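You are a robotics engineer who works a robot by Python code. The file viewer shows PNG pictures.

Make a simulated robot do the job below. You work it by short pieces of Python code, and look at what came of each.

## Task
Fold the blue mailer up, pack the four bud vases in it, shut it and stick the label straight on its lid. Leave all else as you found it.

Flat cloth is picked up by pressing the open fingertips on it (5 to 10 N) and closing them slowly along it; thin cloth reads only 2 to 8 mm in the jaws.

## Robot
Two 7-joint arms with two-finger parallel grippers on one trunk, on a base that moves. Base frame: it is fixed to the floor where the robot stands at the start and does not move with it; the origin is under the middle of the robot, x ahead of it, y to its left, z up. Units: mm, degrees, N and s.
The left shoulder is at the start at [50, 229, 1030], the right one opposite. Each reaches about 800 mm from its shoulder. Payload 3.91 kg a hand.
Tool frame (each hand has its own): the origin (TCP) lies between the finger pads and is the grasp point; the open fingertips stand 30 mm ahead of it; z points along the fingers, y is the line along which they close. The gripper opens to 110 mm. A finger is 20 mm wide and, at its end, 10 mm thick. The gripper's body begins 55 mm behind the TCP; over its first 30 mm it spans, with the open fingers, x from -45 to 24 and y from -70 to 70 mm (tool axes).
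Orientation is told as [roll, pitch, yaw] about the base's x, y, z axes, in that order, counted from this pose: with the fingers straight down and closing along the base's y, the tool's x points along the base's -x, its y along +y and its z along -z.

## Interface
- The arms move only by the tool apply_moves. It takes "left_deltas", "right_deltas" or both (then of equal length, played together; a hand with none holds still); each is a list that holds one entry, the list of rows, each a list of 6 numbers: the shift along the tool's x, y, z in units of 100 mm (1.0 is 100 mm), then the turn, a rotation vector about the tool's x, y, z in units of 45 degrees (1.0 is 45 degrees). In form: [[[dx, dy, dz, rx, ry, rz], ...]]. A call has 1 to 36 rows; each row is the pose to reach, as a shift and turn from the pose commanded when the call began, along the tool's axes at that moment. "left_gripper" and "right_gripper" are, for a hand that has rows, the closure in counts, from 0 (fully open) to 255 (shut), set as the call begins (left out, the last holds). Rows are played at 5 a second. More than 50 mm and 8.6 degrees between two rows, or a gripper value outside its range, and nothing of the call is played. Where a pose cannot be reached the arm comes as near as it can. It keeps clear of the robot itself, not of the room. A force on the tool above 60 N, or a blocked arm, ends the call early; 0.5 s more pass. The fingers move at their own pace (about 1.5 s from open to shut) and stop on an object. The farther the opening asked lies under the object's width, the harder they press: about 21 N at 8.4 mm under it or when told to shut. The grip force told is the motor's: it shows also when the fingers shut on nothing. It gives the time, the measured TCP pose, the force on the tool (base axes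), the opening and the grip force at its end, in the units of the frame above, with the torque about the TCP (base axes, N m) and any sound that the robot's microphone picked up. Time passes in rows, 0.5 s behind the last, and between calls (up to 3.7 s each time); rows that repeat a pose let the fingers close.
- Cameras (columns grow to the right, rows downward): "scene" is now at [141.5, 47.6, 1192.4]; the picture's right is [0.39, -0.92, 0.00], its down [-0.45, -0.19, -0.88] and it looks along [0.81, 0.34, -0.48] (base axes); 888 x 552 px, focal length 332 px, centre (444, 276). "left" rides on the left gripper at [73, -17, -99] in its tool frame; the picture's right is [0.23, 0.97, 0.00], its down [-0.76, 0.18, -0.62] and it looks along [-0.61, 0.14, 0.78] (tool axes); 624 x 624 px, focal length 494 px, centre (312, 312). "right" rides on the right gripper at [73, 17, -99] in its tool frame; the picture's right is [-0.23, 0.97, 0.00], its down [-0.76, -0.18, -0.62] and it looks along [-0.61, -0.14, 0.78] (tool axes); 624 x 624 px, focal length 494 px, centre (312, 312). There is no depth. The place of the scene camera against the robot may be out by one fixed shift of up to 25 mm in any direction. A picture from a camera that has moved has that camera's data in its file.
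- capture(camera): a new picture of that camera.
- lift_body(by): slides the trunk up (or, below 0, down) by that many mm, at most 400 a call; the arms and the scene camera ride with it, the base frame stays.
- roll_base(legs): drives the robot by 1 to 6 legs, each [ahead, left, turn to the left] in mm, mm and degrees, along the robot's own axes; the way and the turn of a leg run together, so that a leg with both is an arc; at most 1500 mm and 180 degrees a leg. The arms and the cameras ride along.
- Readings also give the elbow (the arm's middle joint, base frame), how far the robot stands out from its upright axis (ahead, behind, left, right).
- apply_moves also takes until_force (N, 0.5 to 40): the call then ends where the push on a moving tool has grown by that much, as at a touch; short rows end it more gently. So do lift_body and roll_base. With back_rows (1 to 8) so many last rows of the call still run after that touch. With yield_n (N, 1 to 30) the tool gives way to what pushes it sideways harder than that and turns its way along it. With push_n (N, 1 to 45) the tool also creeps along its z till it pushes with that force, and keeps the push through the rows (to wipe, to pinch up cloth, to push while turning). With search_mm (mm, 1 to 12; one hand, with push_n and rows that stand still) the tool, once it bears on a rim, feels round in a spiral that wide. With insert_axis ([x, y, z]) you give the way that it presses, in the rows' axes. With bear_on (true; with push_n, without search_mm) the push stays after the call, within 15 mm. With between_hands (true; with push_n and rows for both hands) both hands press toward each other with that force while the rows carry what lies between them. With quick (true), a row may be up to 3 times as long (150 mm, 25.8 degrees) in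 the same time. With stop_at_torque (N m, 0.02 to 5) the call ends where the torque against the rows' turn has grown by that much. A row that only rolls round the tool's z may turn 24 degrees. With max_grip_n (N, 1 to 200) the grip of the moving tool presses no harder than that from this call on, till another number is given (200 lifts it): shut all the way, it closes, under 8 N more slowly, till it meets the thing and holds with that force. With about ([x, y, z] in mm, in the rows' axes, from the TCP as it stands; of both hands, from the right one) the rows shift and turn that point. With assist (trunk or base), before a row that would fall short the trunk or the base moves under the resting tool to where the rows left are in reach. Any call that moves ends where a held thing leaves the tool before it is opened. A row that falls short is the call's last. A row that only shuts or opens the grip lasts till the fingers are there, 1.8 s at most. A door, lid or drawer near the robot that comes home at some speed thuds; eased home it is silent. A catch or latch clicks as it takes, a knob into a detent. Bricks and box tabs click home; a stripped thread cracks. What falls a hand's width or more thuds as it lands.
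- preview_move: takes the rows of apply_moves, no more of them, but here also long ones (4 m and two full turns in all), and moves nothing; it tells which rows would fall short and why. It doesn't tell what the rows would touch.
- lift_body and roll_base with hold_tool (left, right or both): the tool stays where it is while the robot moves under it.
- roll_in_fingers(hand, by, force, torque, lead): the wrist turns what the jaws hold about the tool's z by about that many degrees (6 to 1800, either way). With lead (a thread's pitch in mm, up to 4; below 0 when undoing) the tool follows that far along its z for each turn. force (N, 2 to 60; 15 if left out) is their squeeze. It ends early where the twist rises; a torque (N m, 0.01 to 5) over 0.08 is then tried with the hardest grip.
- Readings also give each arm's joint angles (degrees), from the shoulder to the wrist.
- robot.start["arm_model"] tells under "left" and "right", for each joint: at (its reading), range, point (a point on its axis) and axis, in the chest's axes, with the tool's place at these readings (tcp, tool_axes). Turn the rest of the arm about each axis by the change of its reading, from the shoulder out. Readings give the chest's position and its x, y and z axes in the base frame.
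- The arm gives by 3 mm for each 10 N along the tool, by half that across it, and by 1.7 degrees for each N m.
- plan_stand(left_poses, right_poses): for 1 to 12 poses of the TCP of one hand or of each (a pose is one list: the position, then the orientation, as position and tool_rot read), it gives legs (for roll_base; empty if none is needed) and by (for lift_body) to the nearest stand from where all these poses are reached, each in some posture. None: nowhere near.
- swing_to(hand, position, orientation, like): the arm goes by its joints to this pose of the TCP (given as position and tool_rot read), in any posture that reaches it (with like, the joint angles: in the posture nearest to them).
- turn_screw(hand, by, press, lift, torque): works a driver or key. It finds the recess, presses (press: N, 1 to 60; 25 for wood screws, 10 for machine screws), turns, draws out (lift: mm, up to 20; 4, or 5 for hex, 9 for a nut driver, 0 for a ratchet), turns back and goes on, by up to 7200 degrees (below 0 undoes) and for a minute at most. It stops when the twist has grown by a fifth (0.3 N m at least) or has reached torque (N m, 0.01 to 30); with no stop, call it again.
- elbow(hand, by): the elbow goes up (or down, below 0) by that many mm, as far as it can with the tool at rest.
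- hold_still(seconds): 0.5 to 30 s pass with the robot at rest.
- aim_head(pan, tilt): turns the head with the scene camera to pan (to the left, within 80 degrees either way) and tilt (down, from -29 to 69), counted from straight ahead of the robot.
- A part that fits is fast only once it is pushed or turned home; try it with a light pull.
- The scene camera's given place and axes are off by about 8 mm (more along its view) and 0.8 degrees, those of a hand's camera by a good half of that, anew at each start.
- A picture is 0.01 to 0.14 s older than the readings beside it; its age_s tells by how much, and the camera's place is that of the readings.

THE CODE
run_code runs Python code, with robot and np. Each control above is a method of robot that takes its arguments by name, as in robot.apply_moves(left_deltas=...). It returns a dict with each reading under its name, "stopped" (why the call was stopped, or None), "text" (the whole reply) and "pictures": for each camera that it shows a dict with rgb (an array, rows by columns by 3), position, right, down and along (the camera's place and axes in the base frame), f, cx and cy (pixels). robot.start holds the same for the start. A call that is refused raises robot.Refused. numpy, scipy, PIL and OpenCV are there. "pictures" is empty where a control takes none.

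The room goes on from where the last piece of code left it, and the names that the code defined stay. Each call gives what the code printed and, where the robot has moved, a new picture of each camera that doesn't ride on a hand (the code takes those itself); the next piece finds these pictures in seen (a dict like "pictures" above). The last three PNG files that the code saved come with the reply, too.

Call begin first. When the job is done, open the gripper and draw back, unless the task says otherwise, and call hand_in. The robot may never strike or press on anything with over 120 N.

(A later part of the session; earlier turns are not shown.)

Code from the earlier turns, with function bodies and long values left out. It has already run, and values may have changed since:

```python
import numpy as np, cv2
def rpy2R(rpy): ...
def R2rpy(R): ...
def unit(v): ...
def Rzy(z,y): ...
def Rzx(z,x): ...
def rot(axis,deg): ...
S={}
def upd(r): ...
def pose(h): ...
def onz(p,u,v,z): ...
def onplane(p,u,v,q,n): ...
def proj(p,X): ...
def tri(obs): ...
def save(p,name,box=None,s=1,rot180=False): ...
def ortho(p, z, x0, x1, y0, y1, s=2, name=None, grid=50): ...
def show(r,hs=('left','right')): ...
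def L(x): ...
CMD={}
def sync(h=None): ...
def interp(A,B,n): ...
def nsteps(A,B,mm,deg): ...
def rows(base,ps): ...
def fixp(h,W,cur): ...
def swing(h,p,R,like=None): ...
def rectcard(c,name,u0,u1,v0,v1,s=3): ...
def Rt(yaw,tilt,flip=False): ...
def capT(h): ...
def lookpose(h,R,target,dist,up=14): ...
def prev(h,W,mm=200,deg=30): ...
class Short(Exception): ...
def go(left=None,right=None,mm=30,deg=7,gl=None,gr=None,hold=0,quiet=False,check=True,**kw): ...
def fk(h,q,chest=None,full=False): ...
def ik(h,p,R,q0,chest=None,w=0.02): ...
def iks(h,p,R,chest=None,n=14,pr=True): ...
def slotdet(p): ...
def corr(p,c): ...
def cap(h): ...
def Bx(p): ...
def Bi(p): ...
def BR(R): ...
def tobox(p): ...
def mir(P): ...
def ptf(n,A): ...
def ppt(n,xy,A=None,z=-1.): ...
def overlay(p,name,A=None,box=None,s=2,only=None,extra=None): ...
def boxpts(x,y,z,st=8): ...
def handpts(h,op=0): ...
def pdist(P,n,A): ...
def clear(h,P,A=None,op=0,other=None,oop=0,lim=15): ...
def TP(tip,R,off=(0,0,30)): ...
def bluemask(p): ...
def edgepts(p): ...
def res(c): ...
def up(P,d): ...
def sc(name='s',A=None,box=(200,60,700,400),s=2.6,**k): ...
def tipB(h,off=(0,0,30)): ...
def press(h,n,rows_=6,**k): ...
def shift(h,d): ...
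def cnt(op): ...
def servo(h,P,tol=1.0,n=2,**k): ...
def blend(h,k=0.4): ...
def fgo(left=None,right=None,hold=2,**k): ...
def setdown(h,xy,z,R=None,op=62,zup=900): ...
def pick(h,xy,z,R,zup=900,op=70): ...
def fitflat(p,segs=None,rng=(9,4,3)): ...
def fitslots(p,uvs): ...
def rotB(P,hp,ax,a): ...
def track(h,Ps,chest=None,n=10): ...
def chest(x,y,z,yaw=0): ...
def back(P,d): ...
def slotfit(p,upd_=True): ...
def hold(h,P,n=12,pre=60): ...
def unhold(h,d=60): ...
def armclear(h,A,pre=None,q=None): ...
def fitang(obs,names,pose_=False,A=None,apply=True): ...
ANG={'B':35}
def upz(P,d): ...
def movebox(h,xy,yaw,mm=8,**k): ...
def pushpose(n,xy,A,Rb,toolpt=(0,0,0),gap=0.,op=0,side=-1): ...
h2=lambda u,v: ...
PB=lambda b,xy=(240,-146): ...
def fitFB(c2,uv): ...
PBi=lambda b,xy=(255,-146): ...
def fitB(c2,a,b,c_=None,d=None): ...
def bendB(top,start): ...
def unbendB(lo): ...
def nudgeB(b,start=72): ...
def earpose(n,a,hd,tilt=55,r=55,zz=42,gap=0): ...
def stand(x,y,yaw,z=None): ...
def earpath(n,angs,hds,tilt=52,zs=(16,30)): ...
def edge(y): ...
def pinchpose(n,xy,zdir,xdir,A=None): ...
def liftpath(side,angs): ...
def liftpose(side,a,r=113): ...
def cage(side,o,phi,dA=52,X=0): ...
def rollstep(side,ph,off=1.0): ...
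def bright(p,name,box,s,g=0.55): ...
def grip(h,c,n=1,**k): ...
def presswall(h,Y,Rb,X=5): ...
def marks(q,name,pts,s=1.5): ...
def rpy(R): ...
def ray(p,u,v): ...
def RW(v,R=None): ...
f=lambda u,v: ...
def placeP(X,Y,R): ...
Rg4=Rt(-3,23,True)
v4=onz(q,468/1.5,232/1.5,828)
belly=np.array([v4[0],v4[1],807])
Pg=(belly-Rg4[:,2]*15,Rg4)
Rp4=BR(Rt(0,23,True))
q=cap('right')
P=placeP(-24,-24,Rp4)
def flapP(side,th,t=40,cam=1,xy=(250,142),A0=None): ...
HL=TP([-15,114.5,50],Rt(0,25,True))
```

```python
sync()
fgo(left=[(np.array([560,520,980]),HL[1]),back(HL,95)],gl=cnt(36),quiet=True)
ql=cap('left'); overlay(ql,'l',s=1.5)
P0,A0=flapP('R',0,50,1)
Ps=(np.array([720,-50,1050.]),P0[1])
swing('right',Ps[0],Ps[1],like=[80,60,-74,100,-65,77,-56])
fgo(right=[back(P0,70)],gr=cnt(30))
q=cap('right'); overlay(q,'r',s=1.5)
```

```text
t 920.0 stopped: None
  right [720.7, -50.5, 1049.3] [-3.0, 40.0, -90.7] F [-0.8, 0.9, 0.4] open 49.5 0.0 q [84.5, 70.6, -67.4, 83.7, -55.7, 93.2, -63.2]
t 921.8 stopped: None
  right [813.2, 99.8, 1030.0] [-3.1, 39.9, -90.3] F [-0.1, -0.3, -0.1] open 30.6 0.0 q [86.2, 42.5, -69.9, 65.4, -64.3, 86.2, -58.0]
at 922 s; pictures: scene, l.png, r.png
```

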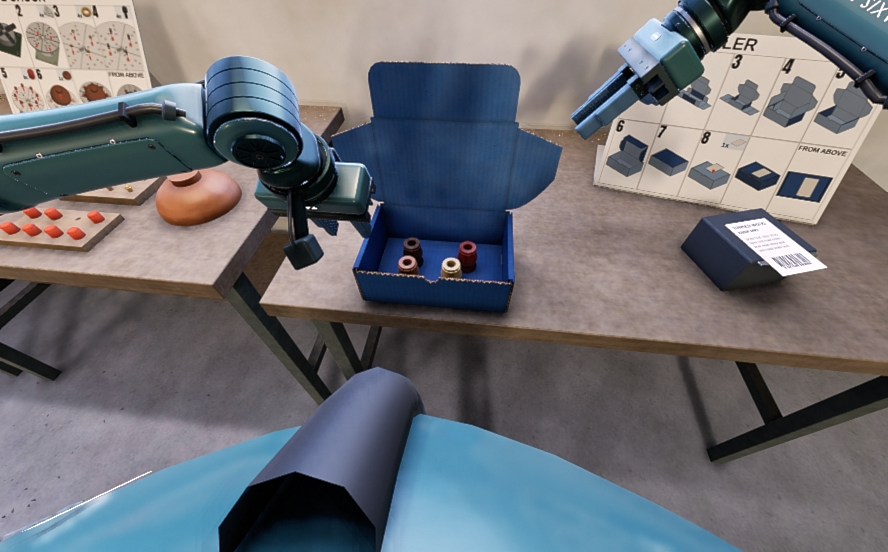

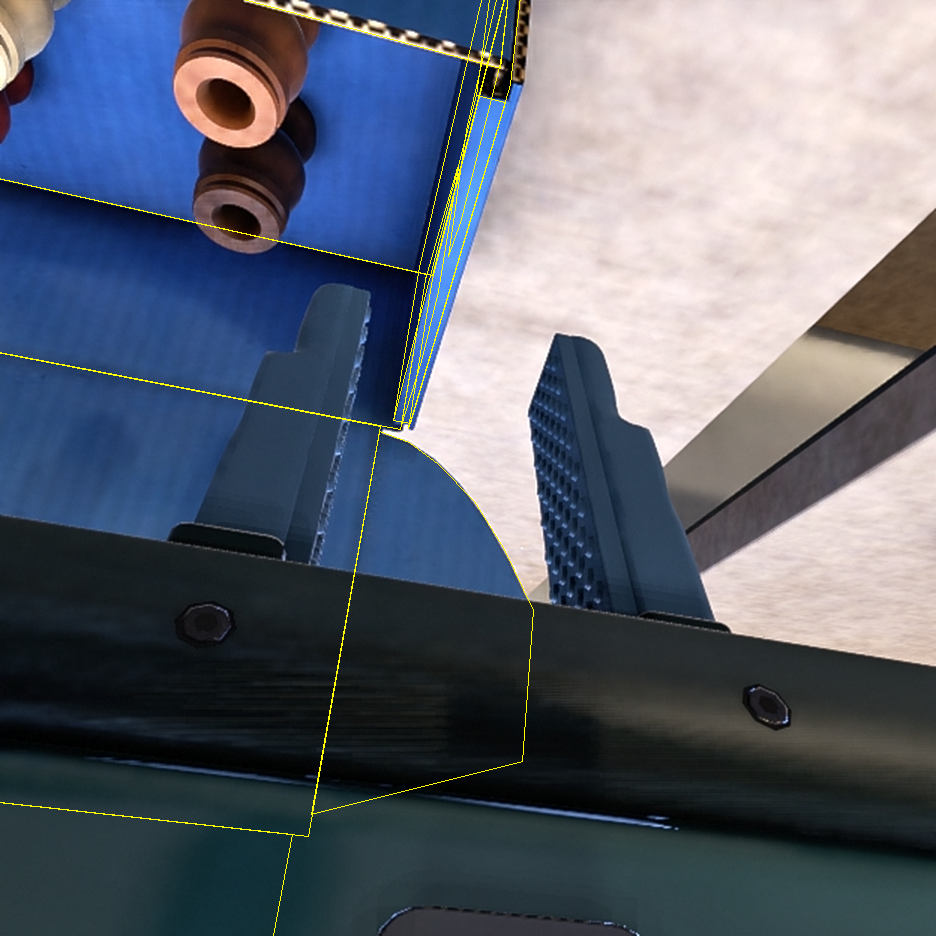

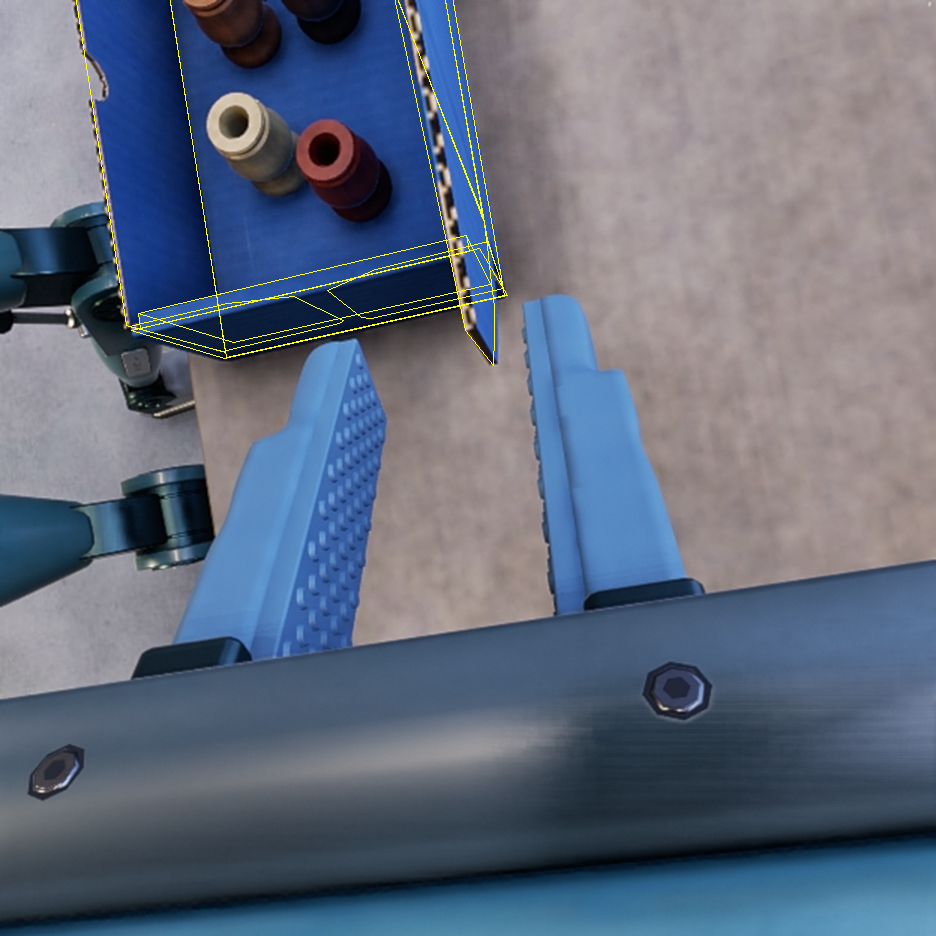

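```python
HL=TP([-15,115,50],Rt(0,25,True))
fgo(left=[HL],mm=12,quiet=True)
grip('left',255,n=5,max_grip_n=18)
fgo(right=[P0],mm=12,quiet=True)
grip('right',cnt(7),n=3,max_grip_n=10); grip('right',255,n=3)
def sweep(h,side,ths,t=50,cam=1):
    for th in ths:
        P,A=flapP(side,th,t,cam)
        r=go(**{h:[P]},mm=8,deg=4,hold=0,quiet=True)
        o='left' if h=='right' else 'right'
        print(th,'F',S[h+'_force'],'T',S[h+'_ft_torque'],'op',S[h+'_opening'],'holder',S[o+'_force'],r['stopped'])
        if r['stopped'] or np.linalg.norm(S[h+'_force'])>14: break
    return A
A=sweep('right','R',range(10,61,10))
p=sc('s',A,box=(280,40,640,330),s=3.2)
```

```text
t 925.9 stopped: None
  left [688.4, 419.6, 858.3] [0.1, -25.1, 1.4] F [0.2, 0.9, 0.7] open 9.2 17.3 q [75.9, 37.6, -88.1, 108.1, 54.2, -76.7, 67.4]
t 929.8 stopped: None
  right [809.5, 145.6, 975.2] [-2.7, 40.0, -90.6] F [0.5, -0.1, -0.1] open 9.7 0.0 q [80.6, 39.6, -71.4, 69.3, -67.3, 77.6, -55.8]
t 931.0 stopped: None
  right [809.6, 145.5, 975.2] [-2.8, 39.9, -90.6] F [0.0, -0.1, -0.1] open 2.7 11.0 q [80.7, 39.6, -71.4, 69.3, -67.3, 77.6, -55.8]
10 F [1.2, -1.3, -0.5] T [-0.01, 0.03, 0.04] op 2.7 holder [-0.2, 1.4, 0.9] None
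20 F [-0.1, -1.3, -0.8] T [-0.1, 0.07, 0.13] op 2.7 holder [0.7, 1.7, -0.4] None
30 F [-0.4, -1.1, 0.1] T [-0.1, 0.05, 0.11] op 2.7 holder [0.5, 0.4, -0.1] None
40 F [0.1, -0.2, -1.6] T [-0.06, 0.03, 0.1] op 2.7 holder [0.8, 1.2, 0.1] None
50 F [-1.1, -0.4, -1.1] T [-0.09, 0.1, 0.14] op 2.7 holder [0.7, 1.3, 1.5] None
60 F [0.3, 0.3, -0.3] T [-0.07, 0.11, 0.09] op 2.7 holder [0.6, 1.0, 0.0] None
at 937 s; pictures: scene, s.png
```

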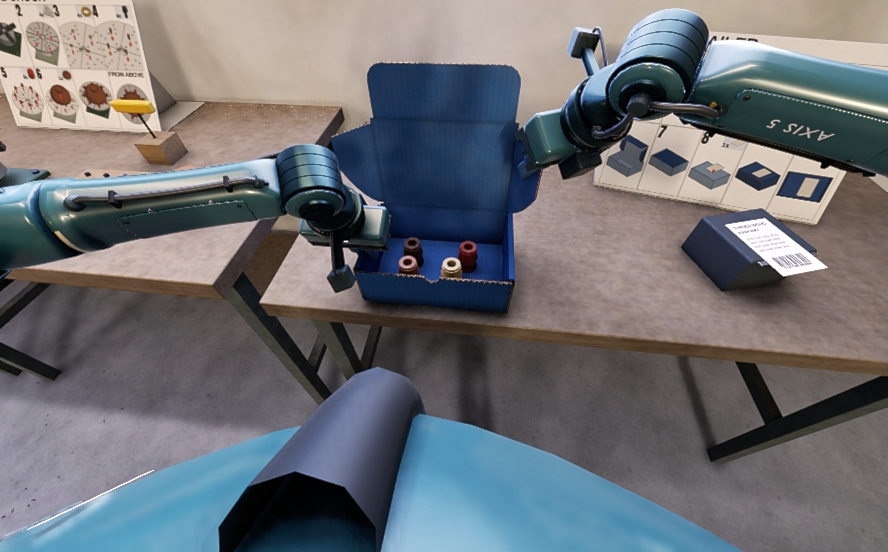

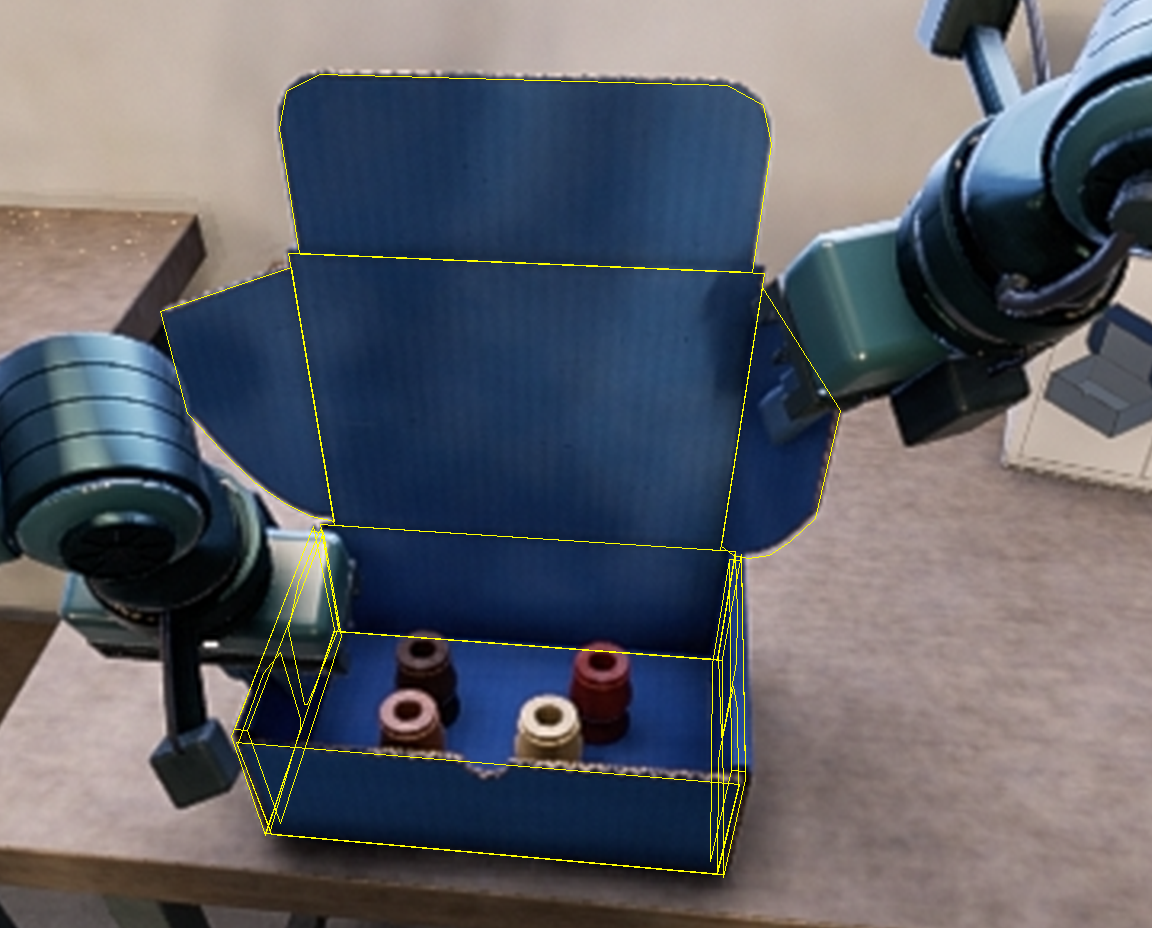

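```python
A=sweep('right','R',[68,76,84,92,100,108,116])
go(right=[CMD['right']],hold=3,quiet=True); print(S['right_ft_torque'])
p=sc('s',A,box=(280,40,640,330),s=3.2)
A=sweep('right','R',[108,100,92,86,82])
grip('right',cnt(30),n=4)
q=cap('right'); overlay(q,'r',A,s=1.5)
```

```text
68 F [-0.2, -1.5, -1.2] T [0.01, 0.03, 0.03] op 2.7 holder [1.0, 0.9, 0.2] None
76 F [-0.3, -0.8, -0.6] T [-0.04, 0.06, 0.03] op 2.7 holder [1.5, 0.4, 0.2] None
84 F [-0.7, -0.2, -0.6] T [0.01, 0.09, 0.05] op 2.7 holder [1.3, 0.3, 0.5] None
92 F [0.1, -1.3, -0.9] T [0.0, 0.05, 0.06] op 2.7 holder [-0.5, 1.1, 1.5] None
100 F [0.2, -0.7, -0.4] T [-0.01, 0.07, 0.08] op 2.7 holder [0.4, 1.1, -0.3] None
108 F [-0.7, -1.5, 0.0] T [0.02, 0.01, 0.0] op 2.7 holder [-0.5, 1.5, 1.1] None
116 F [-0.8, -1.2, -0.1] T [-0.03, 0.04, 0.05] op 2.7 holder [-0.7, 1.1, 0.1] None
[-0.06, 0.04, -0.01]
108 F [-0.2, -2.0, 0.8] T [0.03, -0.01, -0.05] op 2.7 holder [-0.4, 1.1, 0.0] None
100 F [0.5, -1.7, -0.9] T [-0.04, -0.01, -0.03] op 2.7 holder [-0.7, 0.1, -0.3] None
92 F [0.2, -0.2, -1.1] T [0.01, -0.03, 0.0] op 2.7 holder [0.0, -0.2, 0.4] None
86 F [0.7, -2.1, 0.2] T [-0.01, -0.02, -0.08] op 2.7 holder [-0.5, 1.1, -0.5] None
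82 F [0.7, -0.8, -0.4] T [-0.02, 0.01, -0.05] op 2.7 holder [0.7, 0.6, -0.7] None
t 948.7 stopped: None
  right [755.2, 191.8, 979.2] [-0.6, 37.8, -171.1] F [0.3, 0.1, 0.2] open 30.6 0.0 q [88.3, 37.5, -85.7, 110.3, -126.0, 81.3, 73.4]
at 949 s; pictures: scene, s.png, r.png
```

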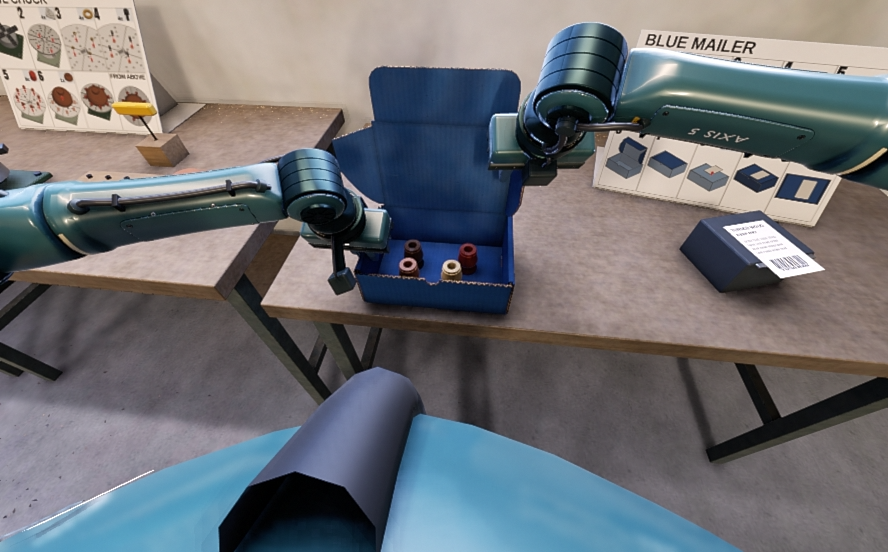

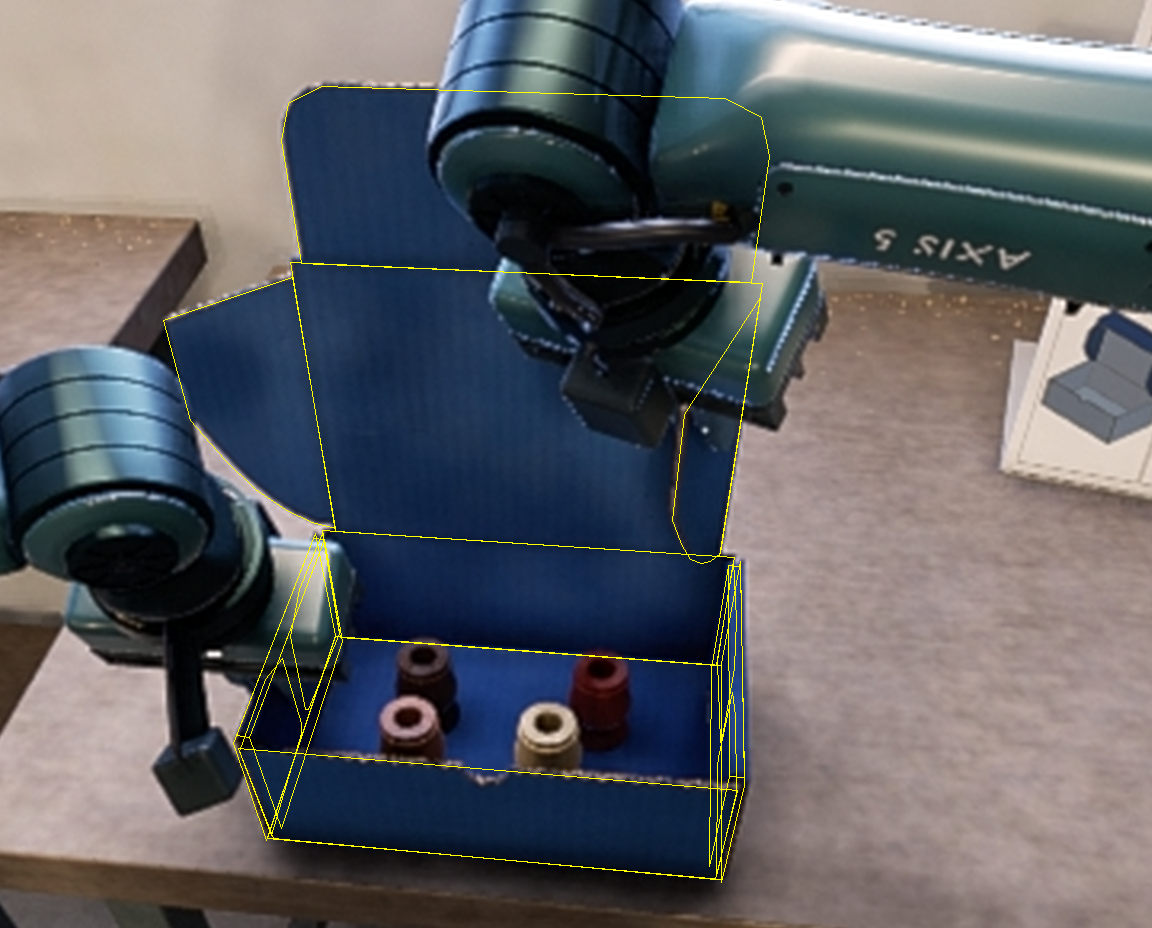

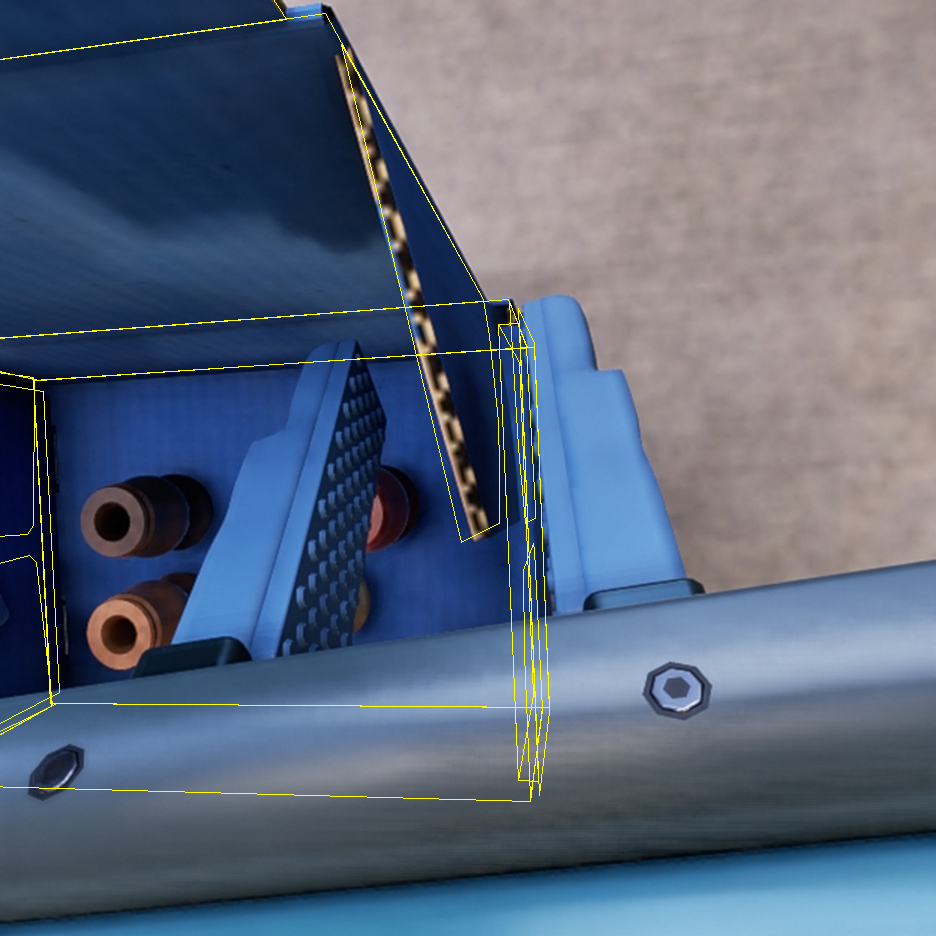

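```python
print(clear('right',*flapP('R',123,50,1),op=3,other=HL,oop=9,lim=25))
grip('right',cnt(7),n=4); grip('right',255,n=3)
A=sweep('right','R',[90,100,110,117,123])
go(right=[CMD['right']],hold=3,quiet=True)
A=sweep('right','R',[112,100,92,88])
grip('right',cnt(30),n=4)
q=cap('right'); overlay(q,'r',A,s=1.5)
fgo(right=[back(CMD['right'],70)],mm=15,quiet=True)
```

```text
{'f:fR': 0.5, 'BODY:T': 20.2, 'zf': 166.5, 'zb': 210.0, 'hands': 53.0}
t 951.0 stopped: None
  right [755.2, 191.8, 979.3] [-0.6, 37.8, -171.1] F [-0.5, 0.0, 0.2] open 8.9 0.4 q [88.3, 37.5, -85.7, 110.3, -126.0, 81.3, 73.4]
t 952.2 stopped: None
  right [755.2, 191.5, 979.3] [-0.5, 37.8, -171.1] F [-0.2, -0.1, 0.5] open 2.6 10.9 q [88.3, 37.5, -85.7, 110.3, -126.0, 81.3, 73.4]
90 F [0.6, -0.9, -0.3] T [-0.02, 0.03, -0.01] op 2.6 holder [-1.4, 1.1, 1.0] None
100 F [-0.7, -0.4, 1.6] T [0.0, 0.0, -0.03] op 2.6 holder [-0.8, 0.2, 0.4] None
110 F [-0.2, -0.7, 0.6] T [-0.03, 0.0, 0.04] op 2.6 holder [0.5, 0.0, 0.1] None
117 F [0.4, -0.5, 2.6] T [-0.13, -0.15, 0.09] op 2.9 holder [1.7, 0.5, 1.7] None
123 F [-0.9, 0.1, 0.5] T [-0.09, 0.05, 0.06] op 2.5 holder [-0.2, 0.7, -0.1] None
112 F [-0.7, -0.6, 0.0] T [-0.02, 0.08, 0.06] op 2.5 holder [0.1, 0.5, -0.5] None
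100 F [0.7, 0.3, -0.4] T [-0.05, 0.11, 0.04] op 2.5 holder [0.0, 0.6, 0.7] None
92 F [0.9, -0.9, 0.0] T [-0.01, 0.08, 0.02] op 2.5 holder [0.1, 0.6, 0.2] None
88 F [-0.6, -0.4, -0.4] T [-0.06, 0.11, -0.02] op 2.5 holder [-0.1, -0.2, 0.4] None
t 963.8 stopped: None
  right [754.5, 195.5, 979.0] [-0.3, 38.2, -176.8] F [-0.7, -0.1, 0.2] open 30.5 0.1 q [92.7, 34.4, -91.6, 109.0, -125.6, 82.6, 82.1]
at 965 s; pictures: scene, r.png
```

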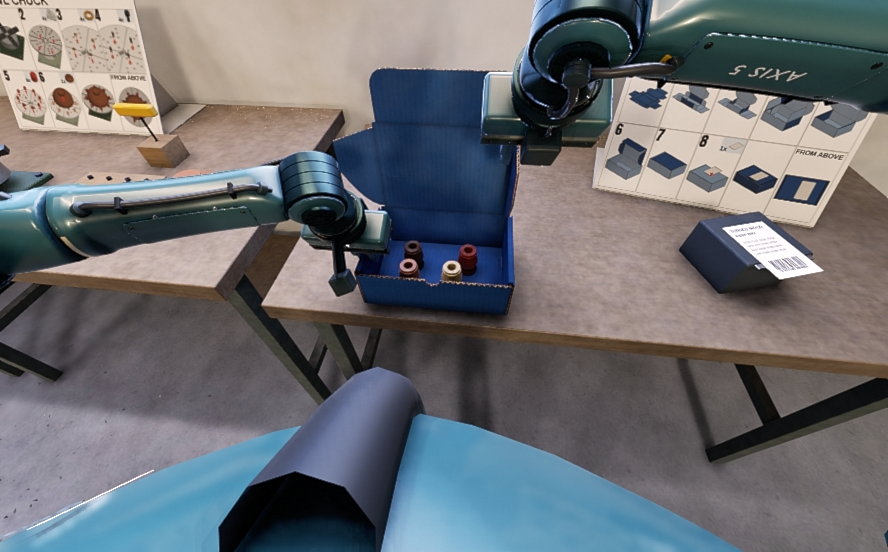

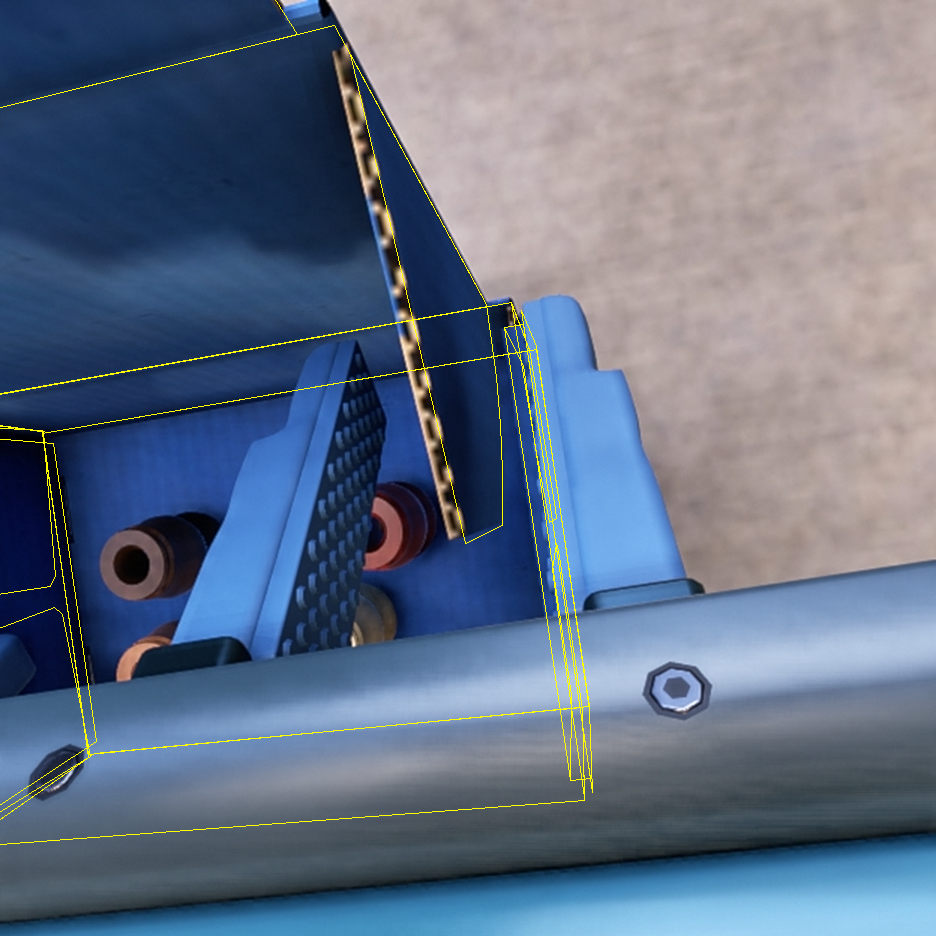

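```python
ANG['fR']=88
grip('left',cnt(36),n=3)
fgo(left=[back(HL,100)],mm=15,quiet=True)
fgo(left=[(np.array([590,600,1040]),HL[1])],quiet=True)
for tl,X in ((25,-25),(35,-25),(35,-15)):
    HR=TP([X,-115,50],Rt(0,tl)); print('holder',tl,X,clear('right',HR,op=36,lim=30),clear('right',back(HR,60),op=36,lim=30))
    print([ {k:v for k,v in clear('left',*flapP('L',th,50,1),op=4,other=HR,oop=9,lim=25).items() if k not in('f:fL','zf','zb')} for th in (0,60,100,122)])
track('left',[flapP('L',th,50,1)[0] for th in range(0,123,15)],n=8)
```

```text
t 966.5 stopped: None
  left [688.7, 418.1, 857.0] [0.1, -25.1, 1.0] F [0.1, 0.0, -0.8] open 36.1 0.1 q [76.0, 37.6, -89.5, 107.9, 53.6, -75.3, 67.6]
holder 25 -25 {'f:oR': 13.5, 'f:sR': 13.5, 'f:iR': 14.0, 'BODY:fR': 0.2, 'zf': 45.8, 'zb': 108.0} {'zf': 100.2, 'zb': 162.0}
[{'hands': 214.0}, {'hands': 146.0}, {'hands': 69.0}, {'BODY:T': 21.9, 'hands': 59.0}]
holder 35 -25 {'BODY:F': 29.8, 'f:oR': 13.5, 'f:sR': 13.5, 'f:iR': 14.0, 'BODY:fR': 22.4, 'zf': 44.3, 'zb': 94.0} {'zf': 93.4, 'zb': 143.0}
[{'hands': 225.0}, {'hands': 156.0}, {'hands': 83.0}, {'BODY:T': 21.9, 'hands': 69.0}]
holder 35 -15 {'BODY:F': 24.1, 'BODY:eFR': 25.9, 'f:oR': 13.5, 'BODY:oR': 25.3, 'f:sR': 13.5, 'BODY:sR': 27.8, 'f:iR': 14.0, 'BODY:iR': 27.9, 'BODY:fR': 13.0, 'zf': 44.3, 'zb': 94.0} {'zf': 93.4, 'zb': 143.0}
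[{'hands': 219.0}, {'hands': 153.0}, {'hands': 78.0}, {'BODY:T': 21.9, 'hands': 67.0}]
   left [ 88.  23. -84.  39. -55.  87. -80.] -> [ 106.   16. -109.   92. -113.   83.  102.] minmargin 28 maxerr 0.0 elbow z 1094
   left [ 83.  22. -68.  39. 111. -92. 102.] -> [ 119.   30. -146.  103.  163.   18.  171.] minmargin 1 maxerr 181.7 elbow z 1078
   left [  75.   16.  -37.   39.   82. -102.  103.] -> [ 119.   30. -146.  103.  163.   18.  171.] minmargin 1 maxerr 181.7 elbow z 1078
   left [  99.  -13.  118.   39.  -82. -102.   63.] -> [ 118.  -22.  146.   58. -123.  -61.  171.] minmargin 1 maxerr 161.6 elbow z 1160
   left [  97.  -14.  112.   39.  104.  104. -116.] -> [ 96. -22. 146.   3.  15.  90.  47.] minmargin 1 maxerr 144.4 elbow z 1131
at 971 s; pictures: scene
```

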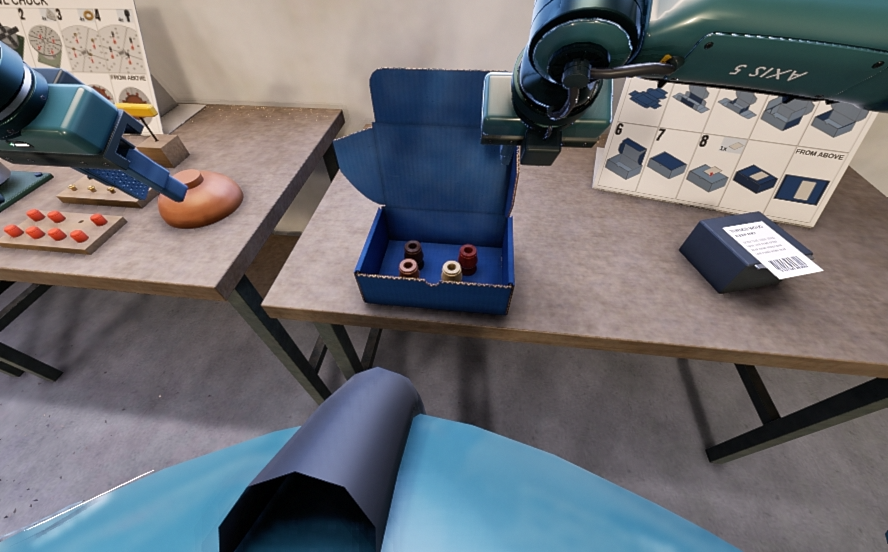

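```python
HR=TP([-25,-115,50],Rt(0,35))
fgo(right=[(np.array([630,188,1020]),HR[1]),back(HR,90)],gr=cnt(36),quiet=True)
fgo(right=[HR],mm=12,quiet=True)
grip('right',255,n=5,max_grip_n=18)
P0,A0=flapP('L',0,50,1)
swing('left',np.array([640,620,1060.]),P0[1],like=[85,50,-80,90,-55,87,-80])
print(prev('left',[back(P0,70),P0]))
fgo(left=[back(P0,60)],gl=cnt(30))
q=cap('left'); overlay(q,'l',s=1.5)
```

```text
t 976.9 stopped: None
  right [680.4, 189.4, 856.0] [0.0, 34.8, -178.5] F [-0.5, -0.4, 0.0] open 9.3 17.5 q [82.1, 34.6, -102.3, 119.0, -139.2, 82.5, 99.1]
t 981.6 stopped: None
  left [640.1, 620.5, 1059.0] [3.0, 40.0, 93.6] F [-0.3, 0.9, -0.2] open 36.1 0.1 q [96.2, 62.7, -83.7, 76.5, -49.8, 96.2, -74.9]
every row is in reach
{'stopped': None, 'text': 'every row is in reach', 'every row is in reach': '', 'pictures': {}}
t 983.5 stopped: None
  left [803.0, 506.0, 1022.5] [2.9, 40.1, 93.3] F [1.2, -0.6, 0.4] open 30.1 0.1 q [92.9, 21.5, -84.1, 28.6, -54.4, 96.0, -84.6]
at 984 s; pictures: scene, l.png
```

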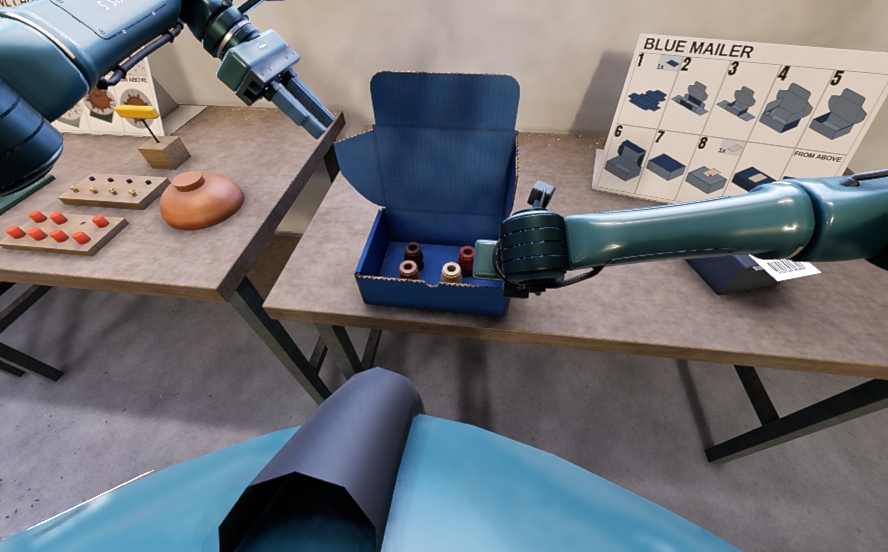

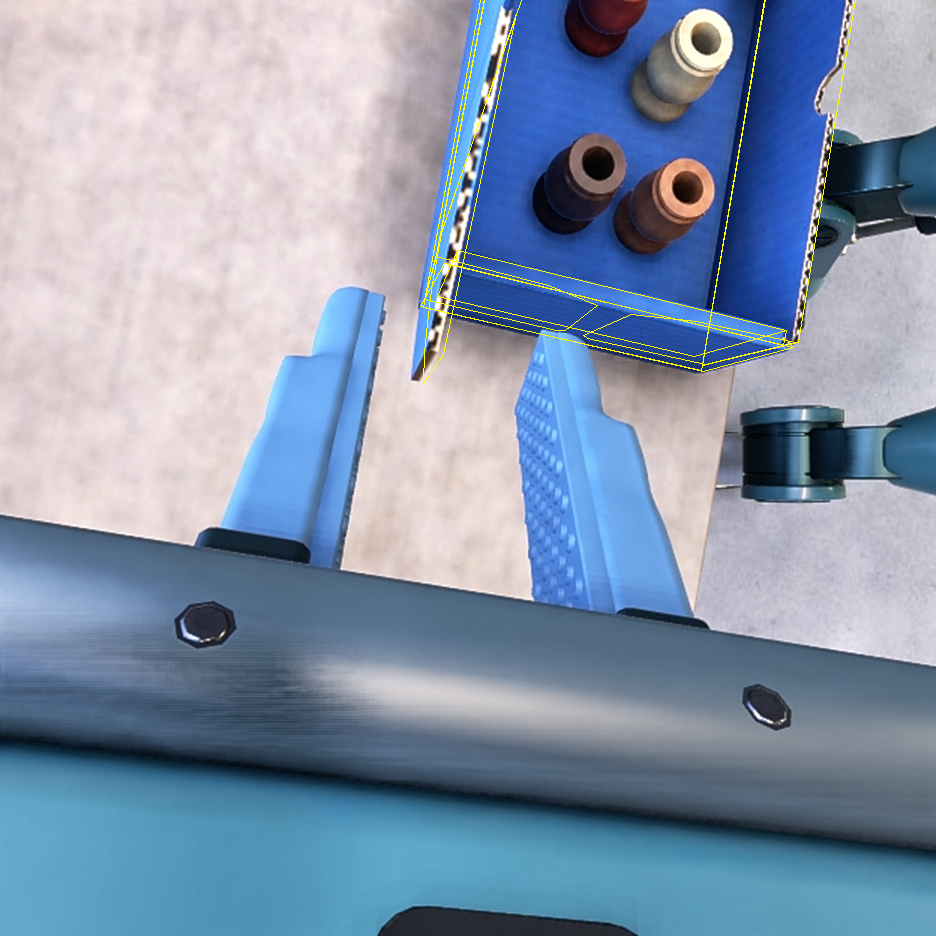

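```python
fgo(left=[P0],mm=12,quiet=True)
grip('left',cnt(7),n=4,max_grip_n=10); grip('left',255,n=3)
A=sweep('left','L',[10,20,30,40,50,60,70,80,90,100,108,115,121])
go(left=[CMD['left']],hold=3,quiet=True)
p=sc('s',A,box=(280,40,640,330),s=3.2)
A=sweep('left','L',[110,100,92,87])
grip('left',cnt(30),n=4)
q=cap('left'); overlay(q,'l',A,s=1.5)
```

```text
t 987.5 stopped: None
  left [801.9, 467.9, 974.9] [3.0, 39.9, 93.4] F [-0.6, -0.2, 0.1] open 8.4 0.0 q [87.9, 23.0, -84.2, 38.8, -55.2, 87.2, -80.6]
t 988.6 stopped: None
  left [802.2, 468.1, 975.3] [3.0, 40.0, 93.4] F [-0.3, 0.9, 0.8] open 2.8 11.2 q [88.0, 23.0, -84.2, 38.8, -55.3, 87.2, -80.5]
10 F [2.0, 1.0, 0.5] T [-0.01, -0.03, 0.03] op 2.8 holder [0.3, 0.2, 0.1] None
20 F [-0.5, -0.8, -0.4] T [0.08, 0.07, -0.19] op 2.8 holder [1.2, -0.6, -0.4] None
30 F [-0.7, -0.2, 0.2] T [0.06, 0.0, -0.13] op 2.8 holder [1.0, 0.1, -0.1] None
40 F [-0.6, 0.4, 0.2] T [-0.03, 0.04, -0.1] op 2.8 holder [-0.3, -1.7, 1.1] None
50 F [0.2, 0.9, -0.9] T [-0.02, 0.04, -0.11] op 2.8 holder [0.2, -0.8, 0.7] None
60 F [-0.8, -0.9, -0.2] T [0.03, 0.09, -0.12] op 2.8 holder [0.4, -0.4, 0.3] None
70 F [-1.0, -0.3, 0.0] T [0.03, 0.13, -0.14] op 2.8 holder [0.0, 0.0, 0.1] None
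80 F [-0.6, -0.8, 0.5] T [-0.01, 0.02, -0.14] op 2.8 holder [0.2, 0.3, 0.1] None
90 F [-1.0, 0.5, 0.3] T [-0.01, 0.03, -0.04] op 2.8 holder [0.5, -0.3, -0.4] None
100 F [0.7, -0.1, 0.1] T [0.04, 0.02, -0.15] op 2.8 holder [0.2, 0.0, 0.3] None
108 F [-0.9, -0.7, -0.8] T [0.03, 0.01, -0.12] op 2.8 holder [-0.1, 0.8, -0.8] None
115 F [-1.2, 0.8, 0.7] T [0.0, 0.05, -0.07] op 2.8 holder [-0.4, -0.8, 0.4] None
121 F [-0.8, 0.4, 0.6] T [0.02, -0.03, -0.09] op 2.8 holder [-0.1, 0.2, 0.2] None
110 F [-0.1, 0.8, 0.0] T [-0.06, 0.0, -0.05] op 2.8 holder [0.3, -1.1, 0.2] None
100 F [-1.0, 0.6, 0.5] T [0.03, 0.02, -0.01] op 2.8 holder [-0.5, 0.6, 0.2] None
92 F [-0.1, 0.7, -0.6] T [-0.06, -0.03, -0.01] op 2.8 holder [-0.1, 0.2, -0.3] None
87 F [-1.0, -0.4, 1.2] T [-0.01, 0.06, 0.04] op 2.8 holder [-0.5, -0.2, 0.5] None
t 1006.8 stopped: None
  left [749.4, 415.3, 977.9] [0.1, 37.8, 178.4] F [0.0, 0.3, 0.2] open 30.4 0.2 q [102.0, 34.8, -105.0, 104.0, -117.8, 62.5, 69.5]
at 1007 s; pictures: scene, s.png, l.png
```

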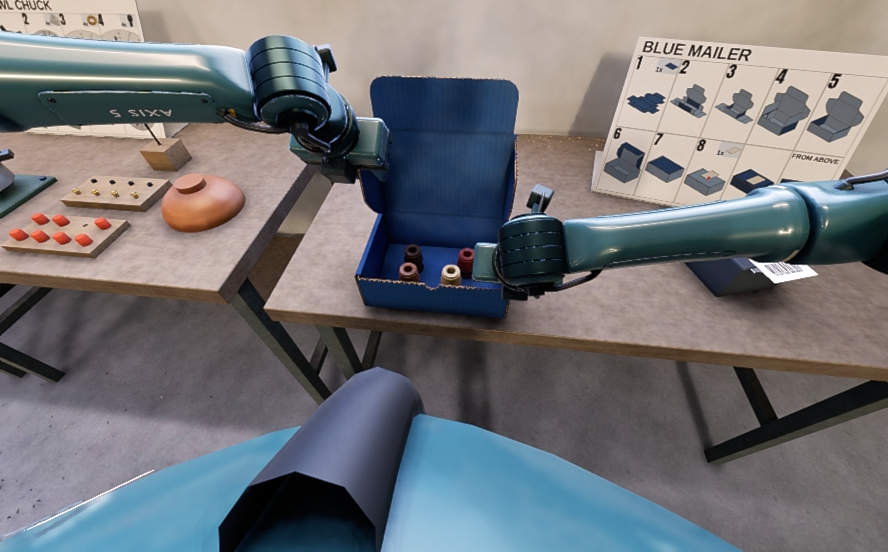

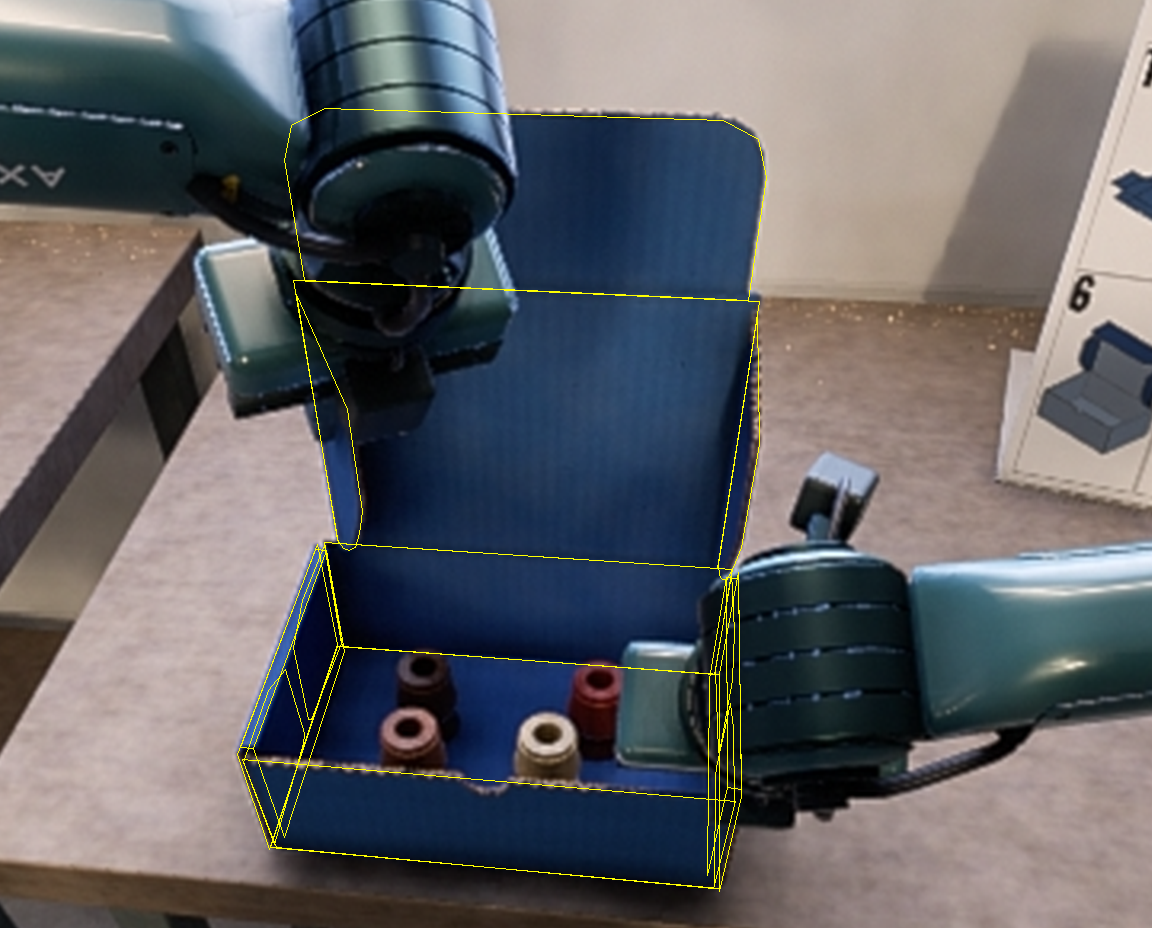

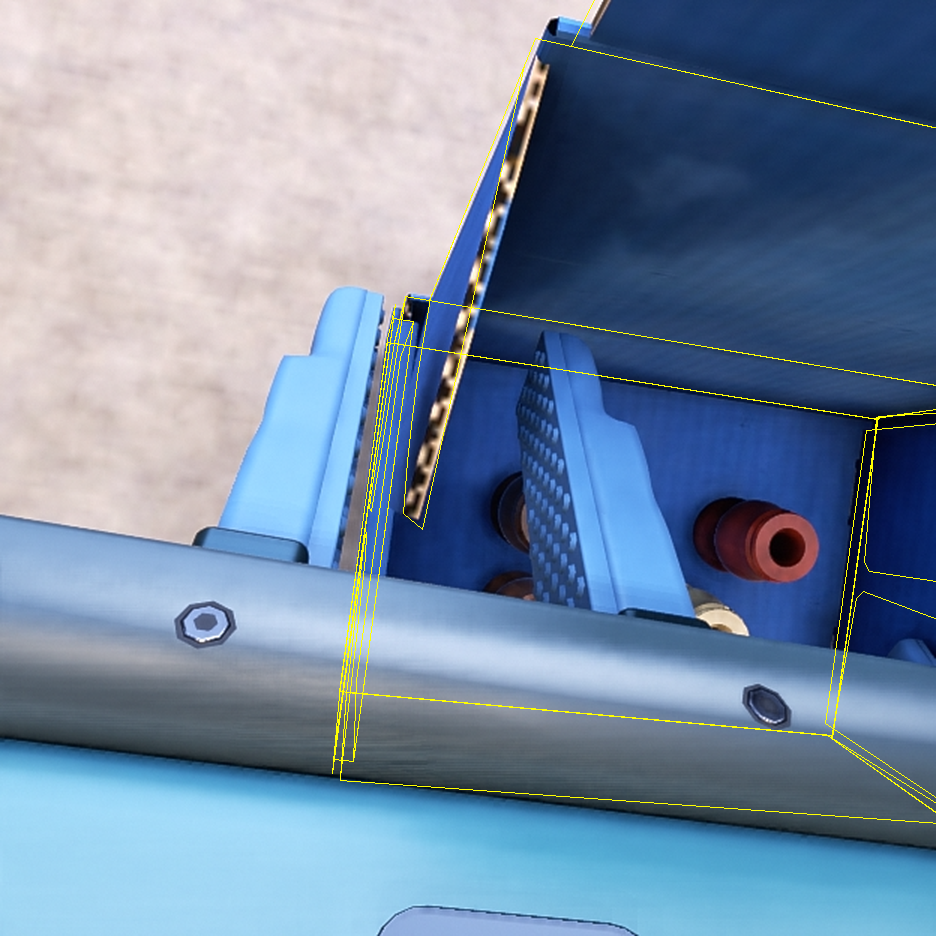

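```python
ANG['fL']=86.5
fgo(left=[back(CMD['left'],75)],mm=15,quiet=True)
def tuckP(th,t,cam,Y=20,x=338,A0=None):
    A=dict(ANG if A0 is None else A0); A['T']=th; tt=np.radians(t)
    return pinchpose('T',(x,Y),[-np.cos(tt),-np.sin(tt),0],cam*np.array([np.sin(tt),-np.cos(tt),0]),A),A
print(S['left_joint angles'])
for t in (20,35,50):
  for cam in (1,-1):
    print(t,cam,[ {k:v for k,v in clear('left',*tuckP(th,t,cam),op=4,other=HR,oop=9,lim=25).items() if k not in('f:T','zf','zb')} for th in (0,60,105)])
    track('left',[tuckP(th,t,cam)[0] for th in range(0,106,15)],n=6)
```

```text
[109.7, 39.7, -101.8, 114.0, -111.2, 69.4, 70.7]
20 1 [{'hands': 153.0}, {'hands': 84.0}, {'BODY:fL': 21.6, 'hands': 8.0}]
   left [103.   0. -93.  29. -62.  94. -65.] -> [   9.   -7.  -17.  108. -150.   20. -125.] minmargin 1 maxerr 7.1 elbow z 828
   left [100.  -0. -81.  29. 106. -96. 116.] -> [ 14.   6. -27. 108.  -2. -16.  99.] minmargin 19 maxerr 0.0 elbow z 832
   left [ 91. -22.  36.  26. 163. 113. -82.] -> [ 114.  -22.  146.   68.  120.   71. -171.] minmargin 1 maxerr 240.9 elbow z 1105
20 -1 [{'hands': 153.0}, {'hands': 70.0}, {'hands': 59.0}]
   left [103.   0. -95.  29. -60.  93. 115.] -> [   8.  -10.  -15.  108. -145.   21.   48.] minmargin 1 maxerr 7.1 elbow z 829
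   left [ 99.  -0. -79.  29. 104. -97. -64.] -> [ 33.  27. -55. 108. -47. -31. -11.] minmargin 18 maxerr 0.0 elbow z 898
   left [ 91. -22.  36.  26. 163. 113.  98.] -> [ 96. -22. 146.  82. 163. 109. -60.] minmargin 1 maxerr 173.7 elbow z 1105
35 1 [{'BODY:T': 13.6, 'hands': 155.0}, {'BODY:T': 13.6, 'hands': 107.0}, {'BODY:fL': 0.4, 'BODY:T': 13.6, 'hands': 47.0}]
   left [ 96.   9. -79.  37. -63.  89. -64.] -> [  22.   19.  -31.  105. -126.   14. -120.] minmargin 22 maxerr 0.0 elbow z 859
   left [ 95.   9. -78.  37. 116. -89. 116.] -> [ 24.  22. -34. 105.  46. -11.  71.] minmargin 24 maxerr 0.0 elbow z 868
35 -1 [{'BODY:T': 17.5, 'hands': 155.0}, {'BODY:T': 17.5, 'hands': 90.0}, {'BODY:fL': 17.6, 'BODY:T': 17.5, 'hands': 83.0}]
   left [100.   9. -92.  38. -51.  86. 114.] -> [  19.   12.  -24.  105. -119.   20.   46.] minmargin 23 maxerr 0.0 elbow z 845
   left [ 93.   8. -71.  38. 110. -91. -63.] -> [ 33.  31. -48. 105. -27.  -8. -27.] minmargin 24 maxerr 0.0 elbow z 907
50 1 [{'BODY:T': 5.2, 'hands': 157.0}, {'BODY:fL': 8.7, 'BODY:T': 5.2, 'hands': 127.0}, {'BODY:fL': -0.6, 'BODY:T': 5.2, 'hands': 88.0}]
   left [ 90.  15. -76.  42. -53.  83. -68.] -> [  70.   43.  -92.   97. -110.  -22.  -97.] minmargin 34 maxerr 0.0 elbow z 1031
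   left [ 85.  13. -61.  42. 113. -88. 115.] -> [ 26.  18. -24.  97.  96. -33.  21.] minmargin 27 maxerr 0.0 elbow z 868
50 -1 [{'BODY:T': 4.5, 'hands': 157.0}, {'BODY:T': 4.5, 'hands': 112.0}, {'BODY:fL': -0.7, 'BODY:T': 4.5, 'hands': 108.0}]
   left [ 94.  15. -87.  42. -43.  80. 109.] -> [ 40.  35. -50.  97. -40.  13.  -7.] minmargin 35 maxerr 0.0 elbow z 936
   left [ 85.  13. -59.  42. 112. -88. -65.] -> [ 51.  40. -66.  97.  20.  11. -58.] minmargin 27 maxerr 0.0 elbow z 955
   left [ 112.    7. -146.   42. -163.  -75.  -91.] -> [ 113.   35. -123.  104. -163.    8. -171.] minmargin 1 maxerr 134.2 elbow z 1182
at 1008 s; pictures: scene
```

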